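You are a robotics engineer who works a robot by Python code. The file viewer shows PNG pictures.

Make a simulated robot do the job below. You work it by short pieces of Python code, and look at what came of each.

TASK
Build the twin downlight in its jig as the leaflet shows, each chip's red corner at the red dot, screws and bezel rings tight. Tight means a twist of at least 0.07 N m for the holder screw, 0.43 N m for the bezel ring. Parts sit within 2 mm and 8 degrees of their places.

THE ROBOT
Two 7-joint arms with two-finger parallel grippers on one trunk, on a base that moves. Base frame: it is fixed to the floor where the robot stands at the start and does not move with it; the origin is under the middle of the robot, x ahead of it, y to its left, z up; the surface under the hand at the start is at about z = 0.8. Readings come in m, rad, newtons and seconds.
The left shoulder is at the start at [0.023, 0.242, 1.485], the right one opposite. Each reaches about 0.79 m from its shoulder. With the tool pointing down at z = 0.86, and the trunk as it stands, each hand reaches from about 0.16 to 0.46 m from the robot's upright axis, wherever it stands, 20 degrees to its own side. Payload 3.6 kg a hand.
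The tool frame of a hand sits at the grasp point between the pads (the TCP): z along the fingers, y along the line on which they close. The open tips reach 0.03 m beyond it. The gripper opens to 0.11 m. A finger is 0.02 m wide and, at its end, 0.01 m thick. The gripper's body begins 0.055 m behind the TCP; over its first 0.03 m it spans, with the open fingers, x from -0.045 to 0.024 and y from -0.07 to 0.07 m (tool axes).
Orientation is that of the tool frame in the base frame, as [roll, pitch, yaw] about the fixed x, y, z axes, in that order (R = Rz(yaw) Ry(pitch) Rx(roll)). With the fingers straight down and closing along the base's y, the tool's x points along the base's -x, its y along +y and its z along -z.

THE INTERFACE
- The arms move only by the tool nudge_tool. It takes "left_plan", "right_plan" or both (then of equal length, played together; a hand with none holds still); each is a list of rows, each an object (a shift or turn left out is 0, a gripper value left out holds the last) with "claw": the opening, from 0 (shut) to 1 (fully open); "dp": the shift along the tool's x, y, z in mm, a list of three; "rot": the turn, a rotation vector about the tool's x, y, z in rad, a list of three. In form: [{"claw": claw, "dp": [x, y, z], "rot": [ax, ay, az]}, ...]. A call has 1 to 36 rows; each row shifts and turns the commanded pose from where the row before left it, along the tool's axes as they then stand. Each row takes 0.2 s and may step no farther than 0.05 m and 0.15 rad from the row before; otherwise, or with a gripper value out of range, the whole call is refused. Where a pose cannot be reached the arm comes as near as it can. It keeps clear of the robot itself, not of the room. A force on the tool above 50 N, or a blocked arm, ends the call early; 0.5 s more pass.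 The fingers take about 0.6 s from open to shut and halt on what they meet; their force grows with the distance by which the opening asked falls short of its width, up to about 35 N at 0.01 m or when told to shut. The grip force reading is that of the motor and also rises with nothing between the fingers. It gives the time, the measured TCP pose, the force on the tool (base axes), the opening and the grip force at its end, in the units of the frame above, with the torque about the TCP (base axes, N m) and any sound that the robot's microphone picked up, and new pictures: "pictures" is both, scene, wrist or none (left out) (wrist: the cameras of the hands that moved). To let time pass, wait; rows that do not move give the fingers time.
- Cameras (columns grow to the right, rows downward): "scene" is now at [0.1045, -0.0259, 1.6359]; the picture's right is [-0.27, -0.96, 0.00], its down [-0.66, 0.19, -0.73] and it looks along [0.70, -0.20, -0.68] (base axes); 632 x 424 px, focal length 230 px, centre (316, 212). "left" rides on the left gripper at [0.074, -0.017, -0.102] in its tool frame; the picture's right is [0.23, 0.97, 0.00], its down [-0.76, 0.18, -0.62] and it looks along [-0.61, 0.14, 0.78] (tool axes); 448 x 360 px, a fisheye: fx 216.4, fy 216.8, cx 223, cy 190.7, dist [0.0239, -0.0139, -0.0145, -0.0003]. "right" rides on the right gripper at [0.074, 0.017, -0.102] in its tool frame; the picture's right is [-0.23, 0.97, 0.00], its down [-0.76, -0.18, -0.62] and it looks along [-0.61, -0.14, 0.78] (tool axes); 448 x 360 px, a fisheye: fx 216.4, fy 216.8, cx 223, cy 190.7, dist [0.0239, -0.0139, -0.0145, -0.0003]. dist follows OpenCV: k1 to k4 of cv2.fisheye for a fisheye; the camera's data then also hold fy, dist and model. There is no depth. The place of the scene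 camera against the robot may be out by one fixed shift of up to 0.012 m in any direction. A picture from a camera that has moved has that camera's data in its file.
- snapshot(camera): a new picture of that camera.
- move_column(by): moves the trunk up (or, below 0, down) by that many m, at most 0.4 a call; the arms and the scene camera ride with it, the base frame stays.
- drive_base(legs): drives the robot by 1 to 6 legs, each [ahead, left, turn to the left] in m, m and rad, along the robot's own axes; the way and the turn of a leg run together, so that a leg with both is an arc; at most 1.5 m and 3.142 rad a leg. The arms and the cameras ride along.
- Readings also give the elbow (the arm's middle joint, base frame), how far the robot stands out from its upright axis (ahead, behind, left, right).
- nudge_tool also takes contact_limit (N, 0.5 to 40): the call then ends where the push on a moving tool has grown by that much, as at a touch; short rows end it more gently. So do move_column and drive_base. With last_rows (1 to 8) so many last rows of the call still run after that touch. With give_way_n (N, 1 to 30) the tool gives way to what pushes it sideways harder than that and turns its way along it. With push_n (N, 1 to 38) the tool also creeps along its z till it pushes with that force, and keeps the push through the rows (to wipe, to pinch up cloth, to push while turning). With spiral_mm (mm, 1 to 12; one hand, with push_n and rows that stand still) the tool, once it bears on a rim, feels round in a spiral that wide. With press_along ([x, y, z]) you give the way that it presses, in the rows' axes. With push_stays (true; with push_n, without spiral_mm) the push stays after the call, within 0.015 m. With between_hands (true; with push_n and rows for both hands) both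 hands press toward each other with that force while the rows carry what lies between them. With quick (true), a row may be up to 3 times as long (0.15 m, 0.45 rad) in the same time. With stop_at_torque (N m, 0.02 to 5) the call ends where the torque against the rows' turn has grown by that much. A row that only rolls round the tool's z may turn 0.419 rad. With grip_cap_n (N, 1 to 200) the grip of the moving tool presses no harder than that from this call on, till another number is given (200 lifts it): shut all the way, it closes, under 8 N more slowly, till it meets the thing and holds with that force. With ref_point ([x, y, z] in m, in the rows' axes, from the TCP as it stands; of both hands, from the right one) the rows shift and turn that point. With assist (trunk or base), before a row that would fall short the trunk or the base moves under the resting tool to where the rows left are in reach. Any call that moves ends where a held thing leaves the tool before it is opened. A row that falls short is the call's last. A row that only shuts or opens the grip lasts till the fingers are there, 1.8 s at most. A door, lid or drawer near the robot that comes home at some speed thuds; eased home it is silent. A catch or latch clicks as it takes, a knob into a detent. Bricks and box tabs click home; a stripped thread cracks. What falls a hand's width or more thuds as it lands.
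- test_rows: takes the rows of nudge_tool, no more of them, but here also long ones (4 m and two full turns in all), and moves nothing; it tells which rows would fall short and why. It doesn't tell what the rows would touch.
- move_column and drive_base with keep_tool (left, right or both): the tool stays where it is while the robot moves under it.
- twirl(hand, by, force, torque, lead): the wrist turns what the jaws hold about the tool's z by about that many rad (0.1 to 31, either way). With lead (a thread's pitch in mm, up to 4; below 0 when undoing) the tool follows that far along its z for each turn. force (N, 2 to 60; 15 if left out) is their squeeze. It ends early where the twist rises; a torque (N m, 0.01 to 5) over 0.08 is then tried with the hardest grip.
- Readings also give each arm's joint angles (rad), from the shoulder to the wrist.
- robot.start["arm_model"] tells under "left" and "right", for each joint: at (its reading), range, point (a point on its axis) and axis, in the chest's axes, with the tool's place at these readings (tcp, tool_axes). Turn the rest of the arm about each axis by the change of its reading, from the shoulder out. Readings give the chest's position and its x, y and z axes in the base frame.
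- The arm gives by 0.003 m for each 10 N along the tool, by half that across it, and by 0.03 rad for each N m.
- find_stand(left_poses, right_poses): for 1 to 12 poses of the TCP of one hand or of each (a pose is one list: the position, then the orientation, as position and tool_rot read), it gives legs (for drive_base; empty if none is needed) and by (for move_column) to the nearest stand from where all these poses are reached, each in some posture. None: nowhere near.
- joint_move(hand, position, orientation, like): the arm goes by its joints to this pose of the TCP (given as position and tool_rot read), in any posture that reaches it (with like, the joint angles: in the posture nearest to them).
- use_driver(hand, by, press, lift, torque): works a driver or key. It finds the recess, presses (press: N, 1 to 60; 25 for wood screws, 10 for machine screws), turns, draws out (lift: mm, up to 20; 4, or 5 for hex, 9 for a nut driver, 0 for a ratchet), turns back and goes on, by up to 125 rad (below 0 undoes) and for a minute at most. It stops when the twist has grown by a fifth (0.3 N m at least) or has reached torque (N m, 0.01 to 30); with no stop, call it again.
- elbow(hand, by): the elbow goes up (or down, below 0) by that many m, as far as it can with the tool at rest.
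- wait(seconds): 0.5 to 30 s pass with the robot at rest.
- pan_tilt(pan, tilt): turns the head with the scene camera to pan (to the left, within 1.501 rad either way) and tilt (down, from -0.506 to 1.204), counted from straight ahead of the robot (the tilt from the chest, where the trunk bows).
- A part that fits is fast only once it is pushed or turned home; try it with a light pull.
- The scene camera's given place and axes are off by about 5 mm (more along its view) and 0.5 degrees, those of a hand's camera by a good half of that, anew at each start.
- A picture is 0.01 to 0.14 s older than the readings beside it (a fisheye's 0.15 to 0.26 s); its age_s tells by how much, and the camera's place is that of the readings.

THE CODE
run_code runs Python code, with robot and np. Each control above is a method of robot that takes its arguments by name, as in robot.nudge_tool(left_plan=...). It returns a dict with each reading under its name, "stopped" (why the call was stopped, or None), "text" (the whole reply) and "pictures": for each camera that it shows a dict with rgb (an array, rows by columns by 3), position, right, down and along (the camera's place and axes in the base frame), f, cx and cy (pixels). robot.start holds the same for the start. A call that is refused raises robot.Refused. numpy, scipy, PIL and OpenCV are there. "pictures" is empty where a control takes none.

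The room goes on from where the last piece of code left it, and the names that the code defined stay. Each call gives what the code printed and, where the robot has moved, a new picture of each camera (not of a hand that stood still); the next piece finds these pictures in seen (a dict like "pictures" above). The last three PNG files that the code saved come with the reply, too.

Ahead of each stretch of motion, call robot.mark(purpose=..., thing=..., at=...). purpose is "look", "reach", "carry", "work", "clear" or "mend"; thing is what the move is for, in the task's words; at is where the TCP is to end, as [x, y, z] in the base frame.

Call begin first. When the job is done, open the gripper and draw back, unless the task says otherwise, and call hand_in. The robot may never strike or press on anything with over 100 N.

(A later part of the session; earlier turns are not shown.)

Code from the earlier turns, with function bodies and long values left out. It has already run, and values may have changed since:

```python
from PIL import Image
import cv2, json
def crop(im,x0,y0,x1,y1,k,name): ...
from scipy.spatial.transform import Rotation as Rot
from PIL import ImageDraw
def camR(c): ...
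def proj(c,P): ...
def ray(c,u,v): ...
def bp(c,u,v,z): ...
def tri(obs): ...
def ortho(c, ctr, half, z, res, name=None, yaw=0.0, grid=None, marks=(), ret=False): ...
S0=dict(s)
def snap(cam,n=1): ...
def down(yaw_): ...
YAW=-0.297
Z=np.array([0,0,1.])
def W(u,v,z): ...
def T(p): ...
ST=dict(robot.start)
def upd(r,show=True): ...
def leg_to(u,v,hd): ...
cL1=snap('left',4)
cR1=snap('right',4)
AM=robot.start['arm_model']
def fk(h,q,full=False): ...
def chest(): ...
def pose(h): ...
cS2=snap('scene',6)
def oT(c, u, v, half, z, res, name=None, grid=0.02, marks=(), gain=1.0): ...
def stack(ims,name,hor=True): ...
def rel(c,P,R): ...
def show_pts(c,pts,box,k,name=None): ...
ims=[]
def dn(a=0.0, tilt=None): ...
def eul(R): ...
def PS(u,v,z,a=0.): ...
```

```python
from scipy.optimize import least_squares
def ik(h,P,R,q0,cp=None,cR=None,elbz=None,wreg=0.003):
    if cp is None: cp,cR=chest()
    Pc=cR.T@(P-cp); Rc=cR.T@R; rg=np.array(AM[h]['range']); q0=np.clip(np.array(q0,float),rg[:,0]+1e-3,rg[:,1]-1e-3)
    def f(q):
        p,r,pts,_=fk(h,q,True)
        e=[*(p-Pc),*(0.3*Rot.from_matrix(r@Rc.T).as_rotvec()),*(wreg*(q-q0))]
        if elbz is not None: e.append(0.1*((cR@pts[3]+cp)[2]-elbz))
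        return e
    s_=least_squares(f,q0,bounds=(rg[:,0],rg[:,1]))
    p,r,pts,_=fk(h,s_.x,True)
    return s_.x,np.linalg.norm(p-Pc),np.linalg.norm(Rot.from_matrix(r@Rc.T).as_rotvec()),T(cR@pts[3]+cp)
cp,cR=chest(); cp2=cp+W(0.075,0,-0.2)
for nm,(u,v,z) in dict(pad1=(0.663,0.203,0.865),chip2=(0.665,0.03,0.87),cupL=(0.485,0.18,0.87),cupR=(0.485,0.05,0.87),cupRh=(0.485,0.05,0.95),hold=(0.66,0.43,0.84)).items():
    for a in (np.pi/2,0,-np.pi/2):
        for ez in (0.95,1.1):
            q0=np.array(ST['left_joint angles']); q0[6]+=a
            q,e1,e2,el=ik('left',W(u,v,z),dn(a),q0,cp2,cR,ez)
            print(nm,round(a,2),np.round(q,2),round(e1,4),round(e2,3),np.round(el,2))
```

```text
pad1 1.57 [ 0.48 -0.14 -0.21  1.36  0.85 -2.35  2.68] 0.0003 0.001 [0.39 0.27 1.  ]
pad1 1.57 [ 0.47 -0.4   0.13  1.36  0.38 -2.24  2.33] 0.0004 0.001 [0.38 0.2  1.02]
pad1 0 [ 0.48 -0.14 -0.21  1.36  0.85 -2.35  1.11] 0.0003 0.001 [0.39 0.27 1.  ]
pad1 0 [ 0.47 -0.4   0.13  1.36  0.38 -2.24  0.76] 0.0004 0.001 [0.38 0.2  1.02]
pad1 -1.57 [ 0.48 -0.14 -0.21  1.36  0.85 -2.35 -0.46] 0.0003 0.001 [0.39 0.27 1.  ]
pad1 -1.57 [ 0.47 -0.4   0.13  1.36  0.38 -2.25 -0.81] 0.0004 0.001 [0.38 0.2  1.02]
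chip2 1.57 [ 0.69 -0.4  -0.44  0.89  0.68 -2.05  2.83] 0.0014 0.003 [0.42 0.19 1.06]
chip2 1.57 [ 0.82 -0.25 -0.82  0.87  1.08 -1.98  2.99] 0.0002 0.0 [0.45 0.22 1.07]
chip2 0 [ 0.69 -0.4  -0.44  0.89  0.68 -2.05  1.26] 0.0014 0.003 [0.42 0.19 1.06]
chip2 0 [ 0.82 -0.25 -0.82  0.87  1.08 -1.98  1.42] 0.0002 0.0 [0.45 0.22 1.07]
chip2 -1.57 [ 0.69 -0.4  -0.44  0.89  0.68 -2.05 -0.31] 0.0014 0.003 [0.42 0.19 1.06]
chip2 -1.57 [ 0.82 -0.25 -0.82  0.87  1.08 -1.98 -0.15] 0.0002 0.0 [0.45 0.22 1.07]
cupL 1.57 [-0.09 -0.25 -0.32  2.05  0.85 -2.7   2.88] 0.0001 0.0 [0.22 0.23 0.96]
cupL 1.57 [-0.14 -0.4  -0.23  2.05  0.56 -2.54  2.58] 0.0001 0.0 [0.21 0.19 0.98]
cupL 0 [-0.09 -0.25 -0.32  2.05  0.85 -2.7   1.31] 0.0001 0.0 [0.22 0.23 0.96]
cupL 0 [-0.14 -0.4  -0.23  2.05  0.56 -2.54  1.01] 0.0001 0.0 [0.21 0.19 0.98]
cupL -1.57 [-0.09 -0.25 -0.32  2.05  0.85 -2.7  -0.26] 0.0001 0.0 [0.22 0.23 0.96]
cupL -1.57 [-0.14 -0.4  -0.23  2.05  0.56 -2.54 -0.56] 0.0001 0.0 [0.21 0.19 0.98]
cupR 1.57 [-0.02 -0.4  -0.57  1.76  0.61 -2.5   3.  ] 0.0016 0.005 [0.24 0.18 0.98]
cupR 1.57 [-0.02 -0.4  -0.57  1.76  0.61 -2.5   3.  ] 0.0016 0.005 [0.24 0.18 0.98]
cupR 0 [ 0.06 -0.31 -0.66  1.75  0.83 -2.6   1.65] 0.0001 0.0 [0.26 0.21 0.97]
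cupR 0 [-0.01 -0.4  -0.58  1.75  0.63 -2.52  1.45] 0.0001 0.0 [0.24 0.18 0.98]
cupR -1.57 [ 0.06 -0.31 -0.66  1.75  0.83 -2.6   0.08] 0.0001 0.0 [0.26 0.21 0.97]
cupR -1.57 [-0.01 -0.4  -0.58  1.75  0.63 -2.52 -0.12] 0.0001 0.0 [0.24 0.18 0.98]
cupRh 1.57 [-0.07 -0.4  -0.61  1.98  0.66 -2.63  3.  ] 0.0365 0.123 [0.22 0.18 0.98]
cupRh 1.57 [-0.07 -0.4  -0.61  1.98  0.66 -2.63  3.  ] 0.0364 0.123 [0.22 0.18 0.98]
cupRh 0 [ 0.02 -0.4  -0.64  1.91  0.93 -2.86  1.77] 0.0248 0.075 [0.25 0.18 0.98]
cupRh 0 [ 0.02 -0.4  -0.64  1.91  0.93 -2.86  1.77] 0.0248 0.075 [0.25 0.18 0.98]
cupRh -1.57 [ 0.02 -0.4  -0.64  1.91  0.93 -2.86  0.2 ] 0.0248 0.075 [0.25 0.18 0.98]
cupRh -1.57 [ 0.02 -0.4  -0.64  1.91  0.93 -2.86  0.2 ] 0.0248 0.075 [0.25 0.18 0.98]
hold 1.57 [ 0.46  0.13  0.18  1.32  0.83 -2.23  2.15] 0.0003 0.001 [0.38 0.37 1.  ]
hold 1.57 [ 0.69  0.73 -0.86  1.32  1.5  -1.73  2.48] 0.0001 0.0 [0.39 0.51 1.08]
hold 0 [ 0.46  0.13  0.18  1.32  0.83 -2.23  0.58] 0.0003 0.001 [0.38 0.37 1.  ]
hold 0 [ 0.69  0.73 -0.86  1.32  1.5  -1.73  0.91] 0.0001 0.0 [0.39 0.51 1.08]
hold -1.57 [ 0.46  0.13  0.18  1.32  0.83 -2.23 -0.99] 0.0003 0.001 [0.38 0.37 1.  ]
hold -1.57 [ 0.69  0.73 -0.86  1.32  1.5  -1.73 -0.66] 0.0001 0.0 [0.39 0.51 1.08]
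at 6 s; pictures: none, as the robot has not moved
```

```python
for nm,(u,v,z) in dict(pad1=(0.663,0.203,0.865),pad1h=(0.663,0.203,0.95),chip2=(0.665,0.03,0.87),cupL=(0.485,0.18,0.87),cupLh=(0.485,0.18,0.96),cupR=(0.485,0.05,0.87),cupRh=(0.485,0.05,0.95),cupRdrv=(0.485,0.05,1.03)).items():
    for ez in (1.03,1.1,1.2):
        q0=np.array([0.6,0.6,-1.0,1.7,1.5,-2.0,1.2])
        q,e1,e2,el=ik('left',W(u,v,z),dn(0),q0,cp2,cR,ez)
        print(nm,np.round(q,2),round(e1,4),round(e2,3),np.round(el,2))
for nm,(u,v,z) in dict(chip1=(0.665,0.075,0.87),chip2=(0.665,0.03,0.87),cupL=(0.485,0.18,0.87),cupLh=(0.485,0.18,0.96),cupR=(0.485,0.05,0.87),cupRh=(0.485,0.05,0.95),screw=(0.62,-0.04,0.85),drv=(0.76,-0.25,0.83),louv=(0.44,-0.1,0.85)).items():
    for ez in (1.03,1.1,):
        q0=np.array([0.6,0.6,1.0,1.7,1.5,2.0,1.2])
        q,e1,e2,el=ik('right',W(u,v,z),dn(0),q0,cp2,cR,ez)
        print('R',nm,np.round(q,2),round(e1,4),round(e2,3),np.round(el,2))
        q0=np.array([0.6,0.6,-1.0,1.7,1.5,2.0,1.2])
        q,e1,e2,el=ik('right',W(u,v,z),dn(0),q0,cp2,cR,ez)
        print('   R',nm,np.round(q,2),round(e1,4),round(e2,3),np.round(el,2))
```

```text
pad1 [ 0.68  0.22 -0.78  1.36  1.34 -2.14  1.41] 0.0 0.0 [0.43 0.37 1.03]
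pad1 [ 0.96  0.38 -1.28  1.36  1.56 -1.79  1.46] 0.0 0.0 [0.47 0.41 1.1 ]
pad1 [ 1.36  0.37 -1.92  1.36  1.81 -1.31  1.41] 0.0001 0.0 [0.51 0.41 1.19]
pad1h [ 0.71  0.17 -0.62  1.53  1.68 -2.66  1.78] 0.0001 0.0 [0.44 0.36 1.04]
pad1h [ 0.95  0.38 -1.04  1.53  1.75 -2.2   1.69] 0.0 0.0 [0.47 0.41 1.1 ]
pad1h [ 1.34  0.47 -1.61  1.53  1.87 -1.69  1.58] 0.0 0.0 [0.5  0.44 1.19]
chip2 [ 0.76 -0.31 -0.66  0.88  0.92 -2.02  1.36] 0.0005 0.001 [0.44 0.21 1.07]
chip2 [ 0.97 -0.16 -1.18  0.88  1.38 -1.83  1.5 ] 0.0001 0.0 [0.48 0.25 1.1 ]
chip2 [ 1.34 -0.16 -1.99  0.88  2.   -1.34  1.44] 0.0002 0.0 [0.51 0.25 1.18]
cupL [ 0.58  0.51 -1.19  2.05  1.49 -2.18  2.04] 0.0001 0.0 [0.38 0.45 1.03]
cupL [ 0.93  0.57 -1.58  2.05  1.49 -1.83  2.07] 0.0001 0.0 [0.44 0.46 1.09]
cupL [ 1.37  0.46 -2.07  2.05  1.48 -1.36  2.11] 0.0001 0.0 [0.5  0.44 1.19]
cupLh [ 0.68  0.47 -1.06  2.22  2.03 -2.67  2.5 ] 0.0002 0.001 [0.41 0.44 1.05]
cupLh [ 0.94  0.56 -1.32  2.22  1.87 -2.24  2.33] 0.0001 0.0 [0.45 0.46 1.1 ]
cupLh [ 1.35  0.57 -1.75  2.22  1.76 -1.75  2.21] 0.0001 0.0 [0.49 0.47 1.19]
cupR [ 0.71  0.13 -1.35  1.75  1.49 -2.19  2.2 ] 0.0001 0.0 [0.43 0.33 1.03]
cupR [ 1.02  0.14 -1.68  1.75  1.56 -1.82  2.22] 0.0 0.0 [0.48 0.34 1.09]
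cupR [ 1.39  0.03 -2.06  1.75  1.64 -1.34  2.21] 0.0001 0.0 [0.52 0.31 1.19]
cupRh [ 0.76  0.08 -1.22  1.9   1.9  -2.63  2.58] 0.0002 0.001 [0.44 0.32 1.04]
cupRh [ 1.02  0.14 -1.46  1.9   1.82 -2.2   2.44] 0.0001 0.0 [0.49 0.34 1.1 ]
cupRh [ 1.38  0.12 -1.79  1.9   1.81 -1.69  2.32] 0.0001 0.0 [0.53 0.33 1.19]
cupRdrv [ 0.98  0.06 -1.2   1.97  2.38 -2.86  2.96] 0.0007 0.002 [0.48 0.31 1.1 ]
cupRdrv [ 1.06  0.08 -1.26  1.97  2.23 -2.62  2.79] 0.0002 0.001 [0.5  0.32 1.12]
cupRdrv [ 1.37  0.14 -1.53  1.97  2.07 -2.04  2.5 ] 0.0001 0.0 [0.53 0.34 1.2 ]
R chip1 [ 0.56 -0.4  -0.21  1.12  2.16  2.18  2.75] 0.0002 0.0 [ 0.4  -0.04  1.04]
   R chip1 [ 0.57 -0.39 -0.23  1.12  2.18  2.19  2.76] 0.0002 0.0 [ 0.4  -0.04  1.04]
R chip1 [ 0.57 -0.4  -0.21  1.11  2.16  2.18  2.75] 0.0004 0.001 [ 0.4  -0.04  1.04]
   R chip1 [ 0.57 -0.4  -0.21  1.11  2.16  2.18  2.75] 0.0004 0.001 [ 0.4  -0.04  1.04]
R chip2 [ 0.51 -0.4  -0.08  1.24  2.02  2.24  2.55] 0.0001 0.0 [ 0.39 -0.04  1.03]
   R chip2 [ 0.51 -0.39 -0.1   1.24  2.04  2.25  2.56] 0.0001 0.0 [ 0.39 -0.04  1.02]
R chip2 [ 0.51 -0.4  -0.08  1.24  2.02  2.24  2.55] 0.0004 0.001 [ 0.39 -0.04  1.03]
   R chip2 [ 0.51 -0.4  -0.08  1.24  2.02  2.24  2.55] 0.0004 0.001 [ 0.39 -0.04  1.03]
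R cupL [ 0.18 -0.4  -0.77  1.51  2.01  2.46  2.98] 0.0001 0.0 [ 0.29 -0.02  0.99]
   R cupL [ 0.18 -0.4  -0.77  1.51  2.01  2.46  2.98] 0.0001 0.0 [ 0.29 -0.02  0.99]
R cupL [ 0.18 -0.4  -0.77  1.51  2.02  2.46  2.98] 0.0003 0.001 [ 0.29 -0.02  0.99]
   R cupL [ 0.18 -0.4  -0.77  1.51  2.02  2.46  2.98] 0.0003 0.001 [ 0.29 -0.02  0.99]
R cupLh [ 1.22 -0.4   2.57  0.03  0.17  1.84  2.92] 0.2088 0.439 [ 0.49 -0.05  1.14]
   R cupLh [ 0.52 -0.26 -0.99  1.63  2.18  2.86  3.  ] 0.019 0.042 [ 0.38 -0.06  1.01]
R cupLh [ 1.22 -0.4   2.57  0.03  0.17  1.84  2.91] 0.2088 0.439 [ 0.49 -0.05  1.14]
   R cupLh [ 0.52 -0.26 -0.99  1.63  2.19  2.86  3.  ] 0.0191 0.042 [ 0.38 -0.06  1.01]
R cupR [-0.1  -0.4  -0.42  1.92  1.69  2.53  2.39] 0.0001 0.0 [ 0.22 -0.03  0.98]
   R cupR [-0.1  -0.4  -0.42  1.92  1.69  2.53  2.39] 0.0 0.0 [ 0.22 -0.03  0.98]
R cupR [-0.1  -0.4  -0.42  1.92  1.69  2.53  2.39] 0.0 0.0 [ 0.22 -0.03  0.98]
   R cupR [-0.1  -0.4  -0.42  1.92  1.69  2.53  2.39] 0.0001 0.0 [ 0.22 -0.03  0.98]
R cupRh [-0.08 -0.4  -0.5   2.08  1.37  2.86  2.09] 0.0253 0.079 [ 0.22 -0.03  0.98]
   R cupRh [-0.08 -0.4  -0.5   2.08  1.37  2.86  2.09] 0.0253 0.079 [ 0.22 -0.03  0.98]
R cupRh [-0.08 -0.4  -0.5   2.08  1.37  2.86  2.09] 0.0253 0.079 [ 0.22 -0.03  0.98]
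   R cupRh [-0.08 -0.4  -0.5   2.08  1.37  2.86  2.09] 0.0253 0.079 [ 0.22 -0.03  0.98]
R screw [ 0.3  -0.4   0.06  1.55  1.89  2.29  2.28] 0.0001 0.0 [ 0.33 -0.04  1.  ]
   R screw [ 0.3  -0.4   0.05  1.55  1.89  2.29  2.28] 0.0001 0.0 [ 0.33 -0.04  1.  ]
R screw [ 0.3  -0.4   0.06  1.55  1.89  2.29  2.28] 0.0004 0.001 [ 0.33 -0.04  1.  ]
   R screw [ 0.3  -0.4   0.06  1.55  1.89  2.29  2.28] 0.0004 0.001 [ 0.33 -0.04  1.  ]
R drv [0.9  0.03 0.46 0.58 2.28 1.72 2.35] 0.0015 0.003 [ 0.48 -0.18  1.09]
   R drv [0.87 0.12 0.14 0.58 2.57 1.74 2.44] 0.0015 0.003 [ 0.48 -0.2   1.08]
R drv [ 0.99 -0.06  0.93  0.56  1.88  1.61  2.28] 0.0004 0.001 [ 0.5  -0.17  1.1 ]
   R drv [0.89 0.1  0.21 0.55 2.52 1.72 2.43] 0.0001 0.0 [ 0.48 -0.2   1.09]
R louv [-0.31 -0.4  -0.    2.23  1.85  2.38  2.01] 0.0001 0.0 [ 0.16 -0.04  0.98]
   R louv [-0.31 -0.4  -0.    2.23  1.85  2.38  2.01] 0.0001 0.0 [ 0.16 -0.04  0.98]
R louv [-0.31 -0.4  -0.    2.23  1.85  2.38  2.01] 0.0002 0.0 [ 0.16 -0.04  0.98]
   R louv [-0.31 -0.4  -0.    2.23  1.85  2.38  2.01] 0.0003 0.001 [ 0.16 -0.04  0.98]
at 6 s; pictures: none, as the robot has not moved
```

```python
def fl(a): return [float(x) for x in a]
q,e1,e2,el=ik('left',W(0.565,0.20,1.165),dn(-np.pi/2),[1.0,0.4,-1.2,1.6,1.75,-2.1,0.1],elbz=1.31); print(q,e1,el)
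robot.mark(purpose='reach',thing='thermal pad',at=fl(W(0.635,0.20,0.965)))
r=upd(robot.joint_move(hand='left',position=fl(W(0.565,0.20,1.165)),orientation=eul(dn(-np.pi/2)),like=fl(q)))
q,e1,e2,el=ik('right',W(0.54,-0.12,1.19),dn(np.pi/2),[1.0,0.4,-1.2,1.6,1.75,-2.1,0.1],elbz=1.32); print(q,e1,el)
robot.mark(purpose='reach',thing='chip',at=fl(W(0.61,-0.12,0.99)))
r=upd(robot.joint_move(hand='right',position=fl(W(0.54,-0.12,1.19)),orientation=eul(dn(np.pi/2)),like=fl(q)))
```

```text
[ 0.99187564  0.43788751 -1.10793723  1.65288014  1.83586487 -2.21636231
  0.23975687] 1.7317560774823316e-05 [0.39508092 0.43032666 1.3113091 ]
t 7.8 stopped: None
  left T [0.5655 0.2009 1.1641] rot [-3.14, -0.002, 1.275] F [-0.1, 1.2, -0.3] M [-0.04, 0.0, -0.01] w 0.11 g 0.1 q [1.026, 0.452, -1.154, 1.662, 1.845, -2.176, 0.241] elb [0.401 0.436 1.318]
  right T [ 0.4891 -0.4719  1.1273] rot [-3.141, 0.001, 2.857] F [-1.0, 0.1, -0.6] M [0.04, 0.01, 0.01] w 0.1102 g 0.1 q [0.937, 0.031, 1.295, 1.496, 1.475, 2.197, 1.002] elb [ 0.407 -0.2    1.284]
[ 0.94194811  0.70719254 -1.00625775  1.89265497  1.9778689  -2.28329595
  0.26665468] 3.851140990295481e-05 [ 0.36676949 -0.3447035   1.32238331]
t 14.2 stopped: None
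  left T [0.5655 0.2007 1.1642] rot [-3.14, 0.0, 1.277] F [-0.2, -0.3, 0.2] M [-0.02, 0.01, 0.01] w 0.11 g 0.0 q [1.028, 0.45, -1.154, 1.66, 1.848, -2.178, 0.244] elb [0.401 0.436 1.318]
  right T [ 0.5393 -0.1209  1.1887] rot [3.136, 0.0, -1.869] F [-0.5, -0.1, 0.4] M [0.01, 0.0, 0.01] w 0.1102 g 0.1 q [0.942, 0.707, -1.004, 1.888, 1.984, -2.288, 0.267] elb [ 0.364 -0.346  1.32 ]
at 14 s; pictures: scene, right, left
```

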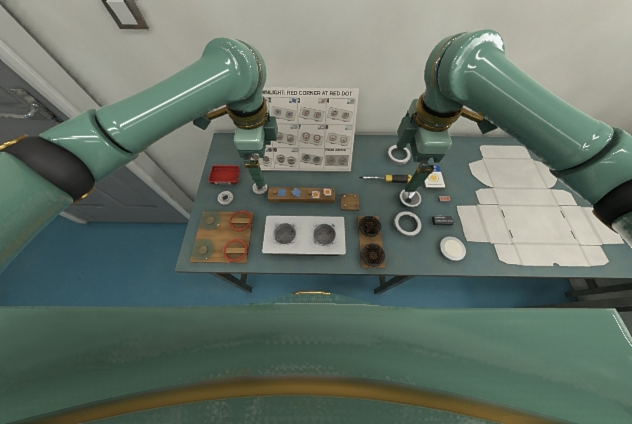

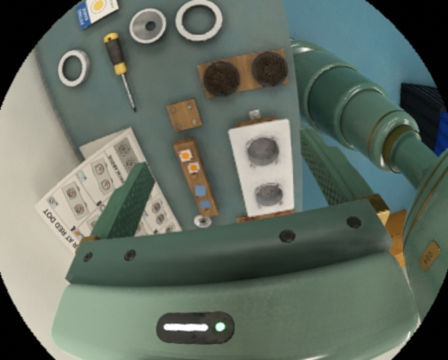

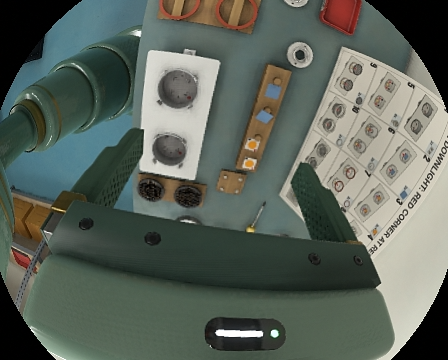

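```python
def onorm(M):
    u_,s_,v_=np.linalg.svd(M); return u_@v_
MOUNT={'left':[np.array([0.074,-0.017,-0.102]),onorm(np.array([[0.2296,0.9732,0],[-0.7606,0.1793,-0.6239],[-0.6073,0.1433,0.7815]]).T)],
       'right':[np.array([0.074,0.017,-0.102]),onorm(np.array([[-0.2275,0.9737,0],[-0.762,-0.1784,-0.6223],[-0.6062,-0.1412,0.7827]]).T)]}
MOUNT0={k:[v[0].copy(),v[1].copy()] for k,v in MOUNT.items()}
def recam(c,mount=None):
    t,Rm=mount if mount is not None else MOUNT[c['h']]
    c=dict(c); Rw=c['R']@Rm; c['position']=c['P']+c['R']@t; c['right'],c['down'],c['along']=Rw.T
    return c
SH={}
def tagc(c,h,st):
    c=dict(c); c['h']=h; c['P']=np.array(st[h+'_position']); c['R']=Rot.from_euler('xyz',st[h+'_tool_rot']).as_matrix(); c['w']=st[h+'_gripper_width']
    c['given']=(c['position'].copy(),camR(c)); return c
def shot(h,name,n=4):
    SH[name]=tagc(snap(h,n),h,ST); return recam(SH[name])
def C(name): return recam(SH[name])
SH['L0']=tagc(S0['left'],'left',robot.start); SH['R0']=tagc(S0['right'],'right',robot.start)
SH['L1']=tagc(cL1,'left',{'left_position':[0.547,0.1171,1.0183],'left_tool_rot':[3.141,0.0,2.856],'left_gripper_width':.11})
SH['R1']=tagc(cR1,'right',{'right_position':[0.3291,-0.5942,1.1274],'right_tool_rot':[-3.141,0.001,2.857],'right_gripper_width':.11})
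cL=shot('left','L2'); cR=shot('right','R2')
for n in('L2','R2'):
    c=SH[n]; print(n,np.round(c['R'].T@(c['given'][0]-c['P']),4))
def view(c,target,fov,size,up=Z,name=None,gain=1.0):
    a=target-c['position']; a=a/np.linalg.norm(a); r=np.cross(a,up); r/=np.linalg.norm(r); d=np.cross(a,r)
    w,h=size; f=w/2/np.tan(fov/2)
    X,Y=np.meshgrid((np.arange(w)-w/2+.5)/f,(np.arange(h)-h/2+.5)/f)
    P=c['position']+a+X[...,None]*r+Y[...,None]*d
    uv=proj(c,P).astype(np.float32)
    o=cv2.remap(c['rgb'],uv[...,0],uv[...,1],cv2.INTER_CUBIC)
    o=np.clip(o*float(gain),0,255).astype(np.uint8)
    I=Image.fromarray(o)
    if name: I.save(name)
    return I,dict(position=c['position'],right=r,down=d,along=a,f=f,cx=w/2-.5,cy=h/2-.5,rgb=o)
view(cL,W(0.84,0.13,0.93),1.25,(1400,1000),name='a.png')
stack([oT(c,0.25,0.08,(0.2,0.2),0.8,0.0006,grid=0.05) for c in (cL,cR)],'b.png')
```

```text
L2 [ 0.0729 -0.0175 -0.1039]
R2 [ 0.0729  0.0186 -0.1028]
at 14 s; pictures: a.png, b.png
```

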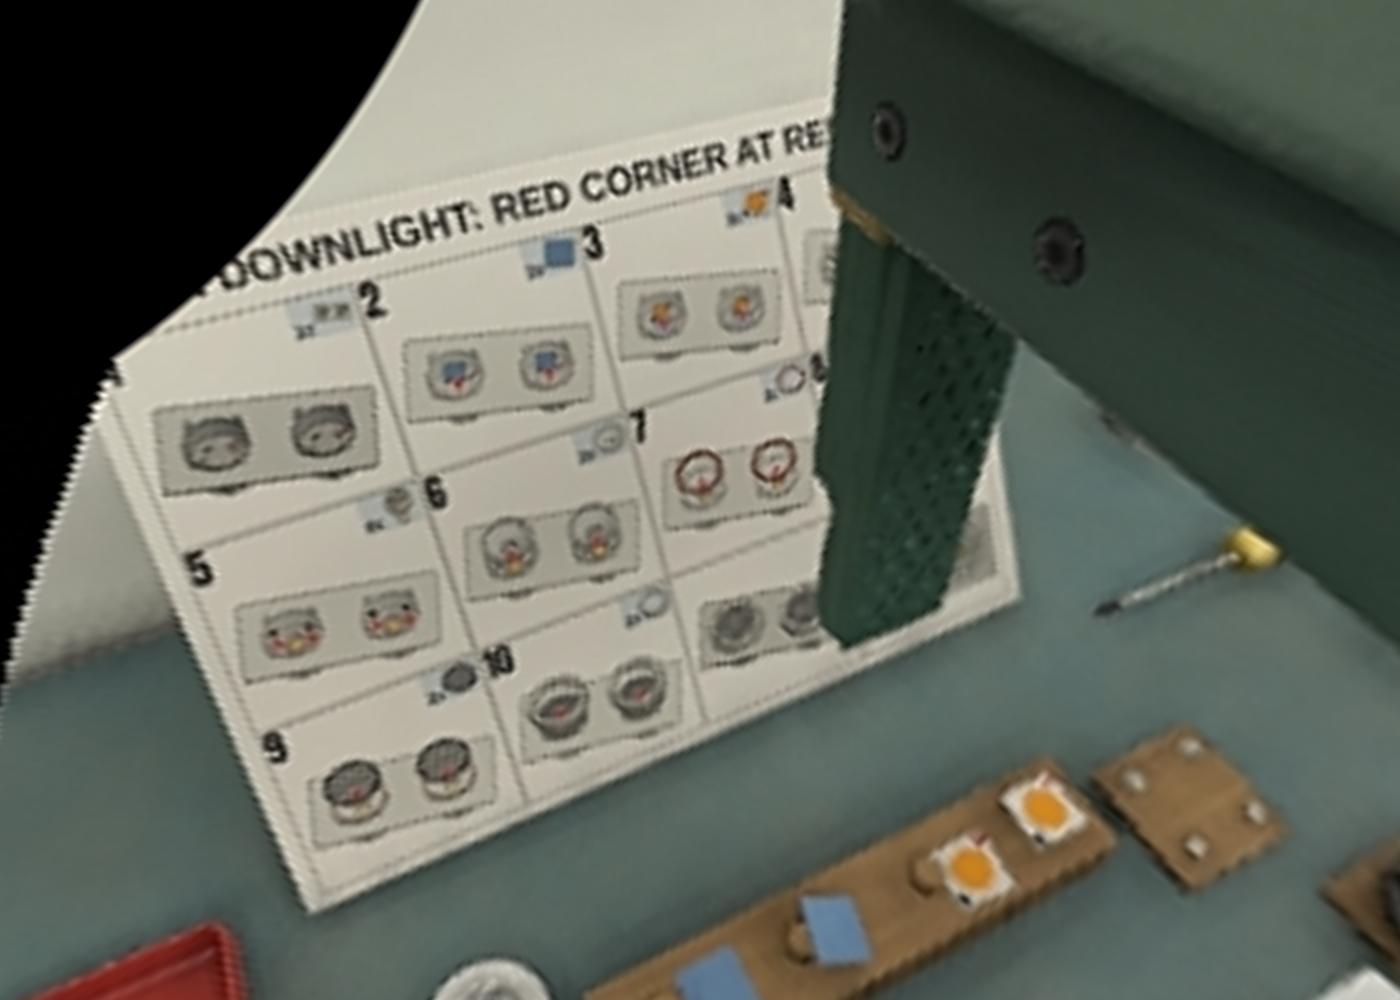

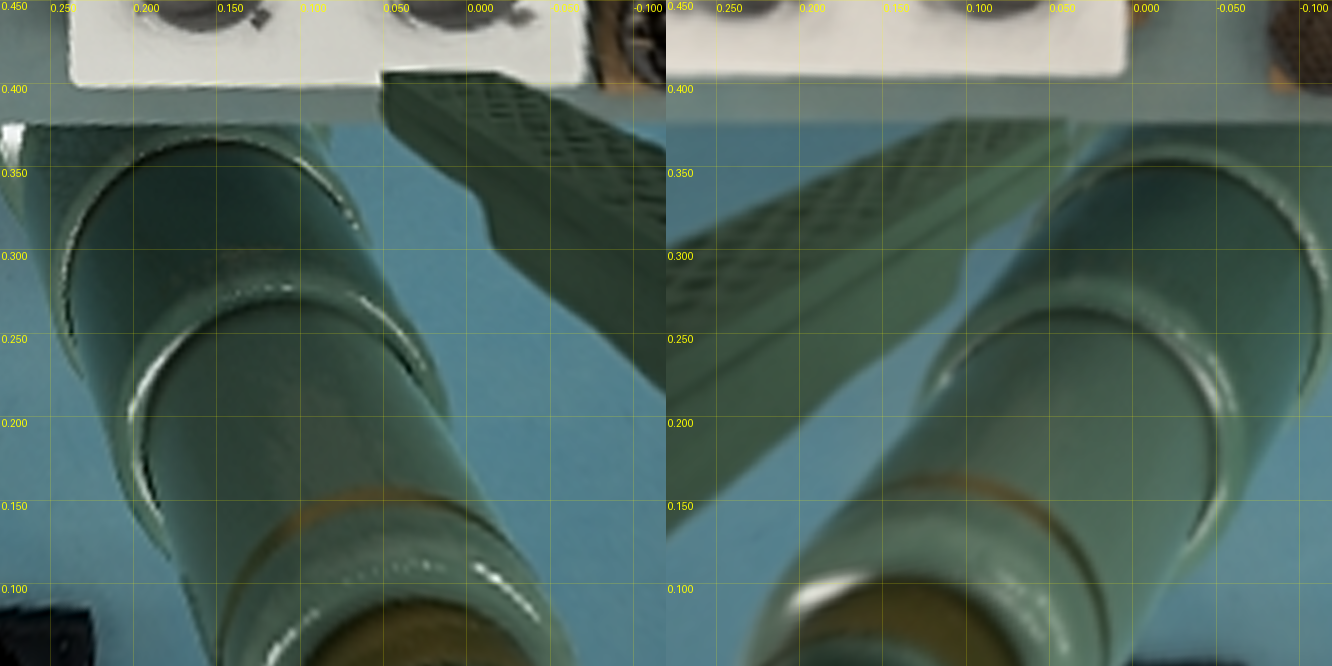

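```python
robot.mark(purpose='reach',thing='thermal pad',at=fl(W(0.638,0.20,0.965)))
r=upd(robot.drive_base(legs=[[0.072,0.0,0.0]]),False); print(r['stopped'],r['robot x, y, heading'])
cL=shot('left','L3'); cR=shot('right','R3')
r=upd(robot.move_column(by=-0.2)); print(r['chest position'],r['chest axes'])
cL=shot('left','L4'); cR=shot('right','R4'); cS4=snap('scene',4)
crop(cL['rgb'],100,0,448,260,4,'a.png'); crop(cR['rgb'],0,0,350,260,4,'b.png')
```

```text
None [0.2109, 0.0251, -0.287]
t 19.1 stopped: None
  left T [0.6345 0.201  0.966 ] rot [3.141, -0.002, 1.277] F [-0.5, 0.4, 0.1] M [0.0, -0.01, 0.0] w 0.11 g 0.1 q [1.349, 0.548, -1.506, 1.792, 1.878, -1.859, 0.25] elb [0.51  0.465 1.173]
  right T [ 0.6105 -0.1205  0.9894] rot [3.138, 0.0, -1.869] F [-0.2, -0.2, 0.5] M [-0.03, 0.0, -0.05] w 0.1102 g 0.1 q [1.314, 0.841, -1.408, 2.011, 1.948, -1.923, 0.215] elb [ 0.47  -0.374  1.184]
[0.2412, 0.0095, 1.2609] [[0.9557, -0.2805, -0.0896], [0.2816, 0.9595, 0.0], [0.0859, -0.0253, 0.996]]
at 19 s; pictures: scene, right, left, a.png, b.png
```

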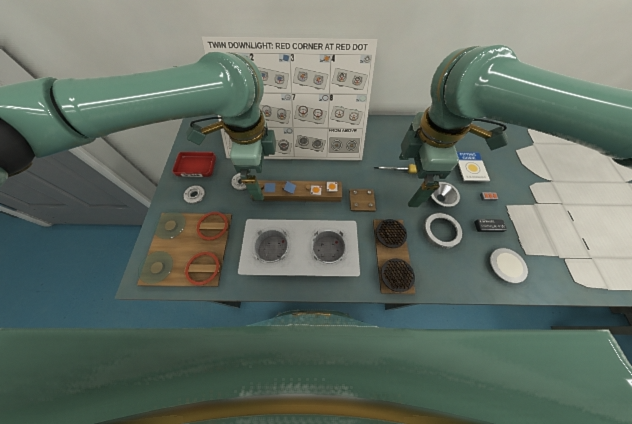

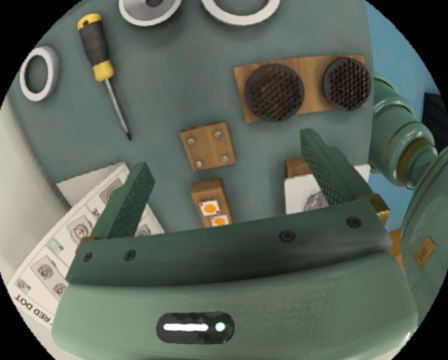

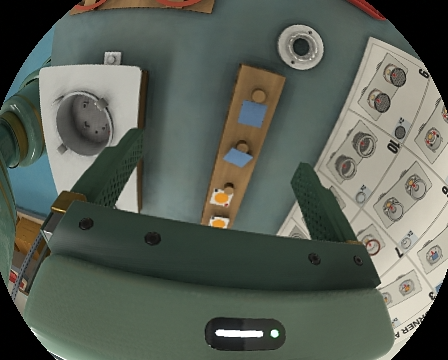

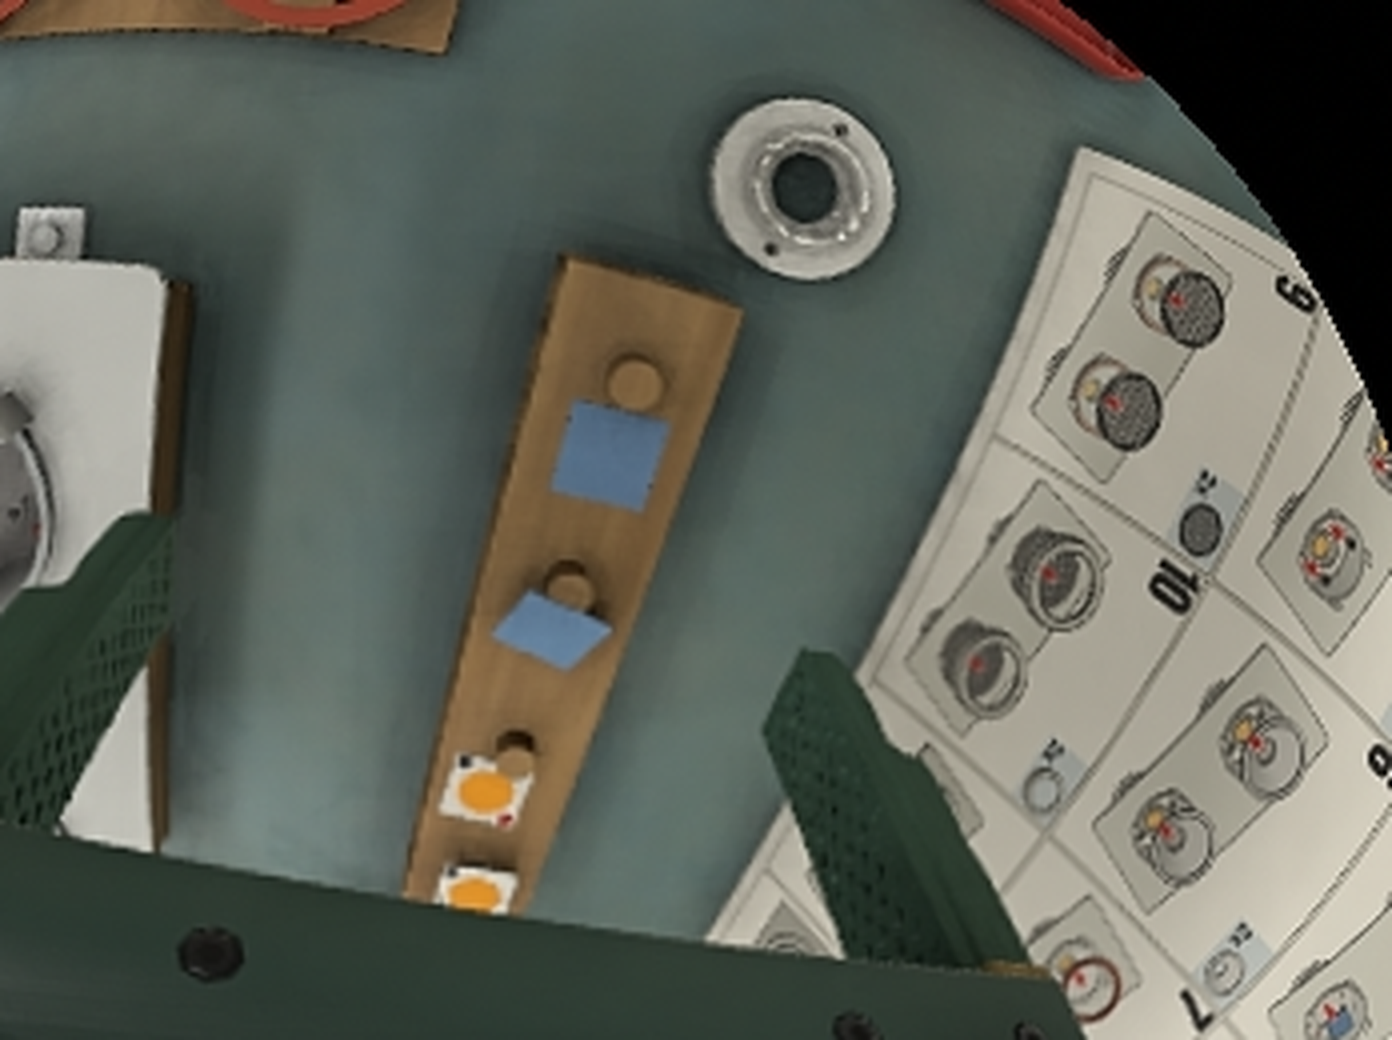

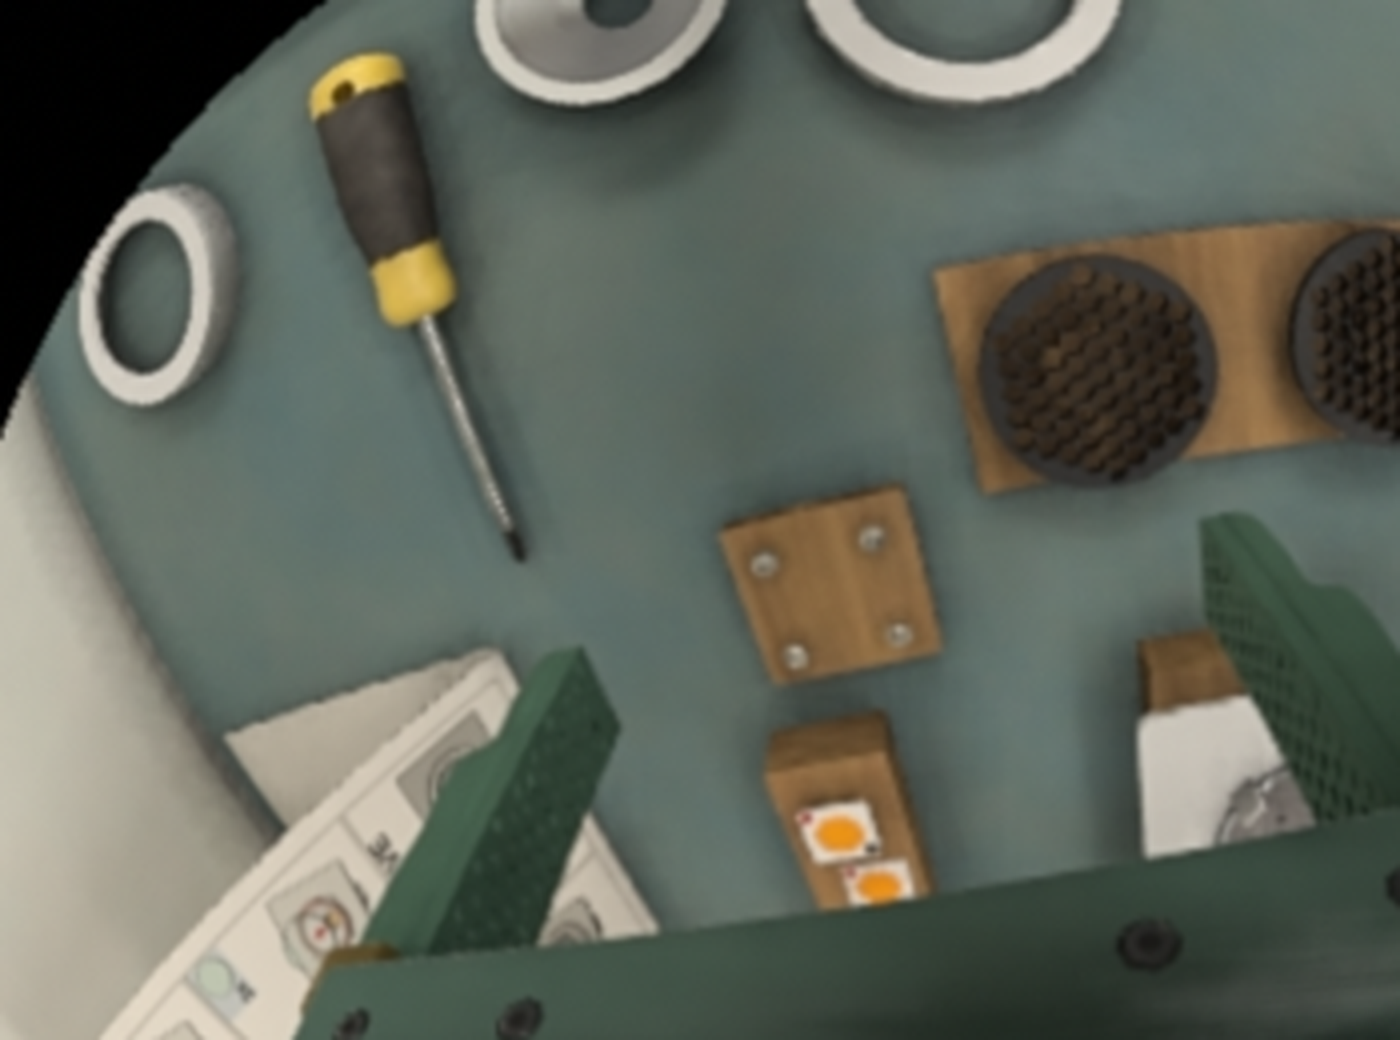

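```python
stack([oT(C(n),0.675,0.15,(0.06,0.2),0.835,0.0003) for n in ('L1','L2','L3','L4')],'a.png',False)
stack([oT(C(n),0.485,0.12,(0.07,0.15),0.84,0.0004) for n in ('L1','L2','L3')],None,False)
stack([stack([oT(C(n),0.485,0.12,(0.07,0.15),0.84,0.0004) for n in ns],None,False) for ns in (('L1','L2','L3'),('L4','L0','R2'))],'b.png')
stack([oT(C(n),0.655,0.08,(0.06,0.2),0.835,0.0003) for n in ('R1','R2','R3','R4')],'c.png',False)
```

```text
at 19 s; pictures: a.png, b.png, c.png
```

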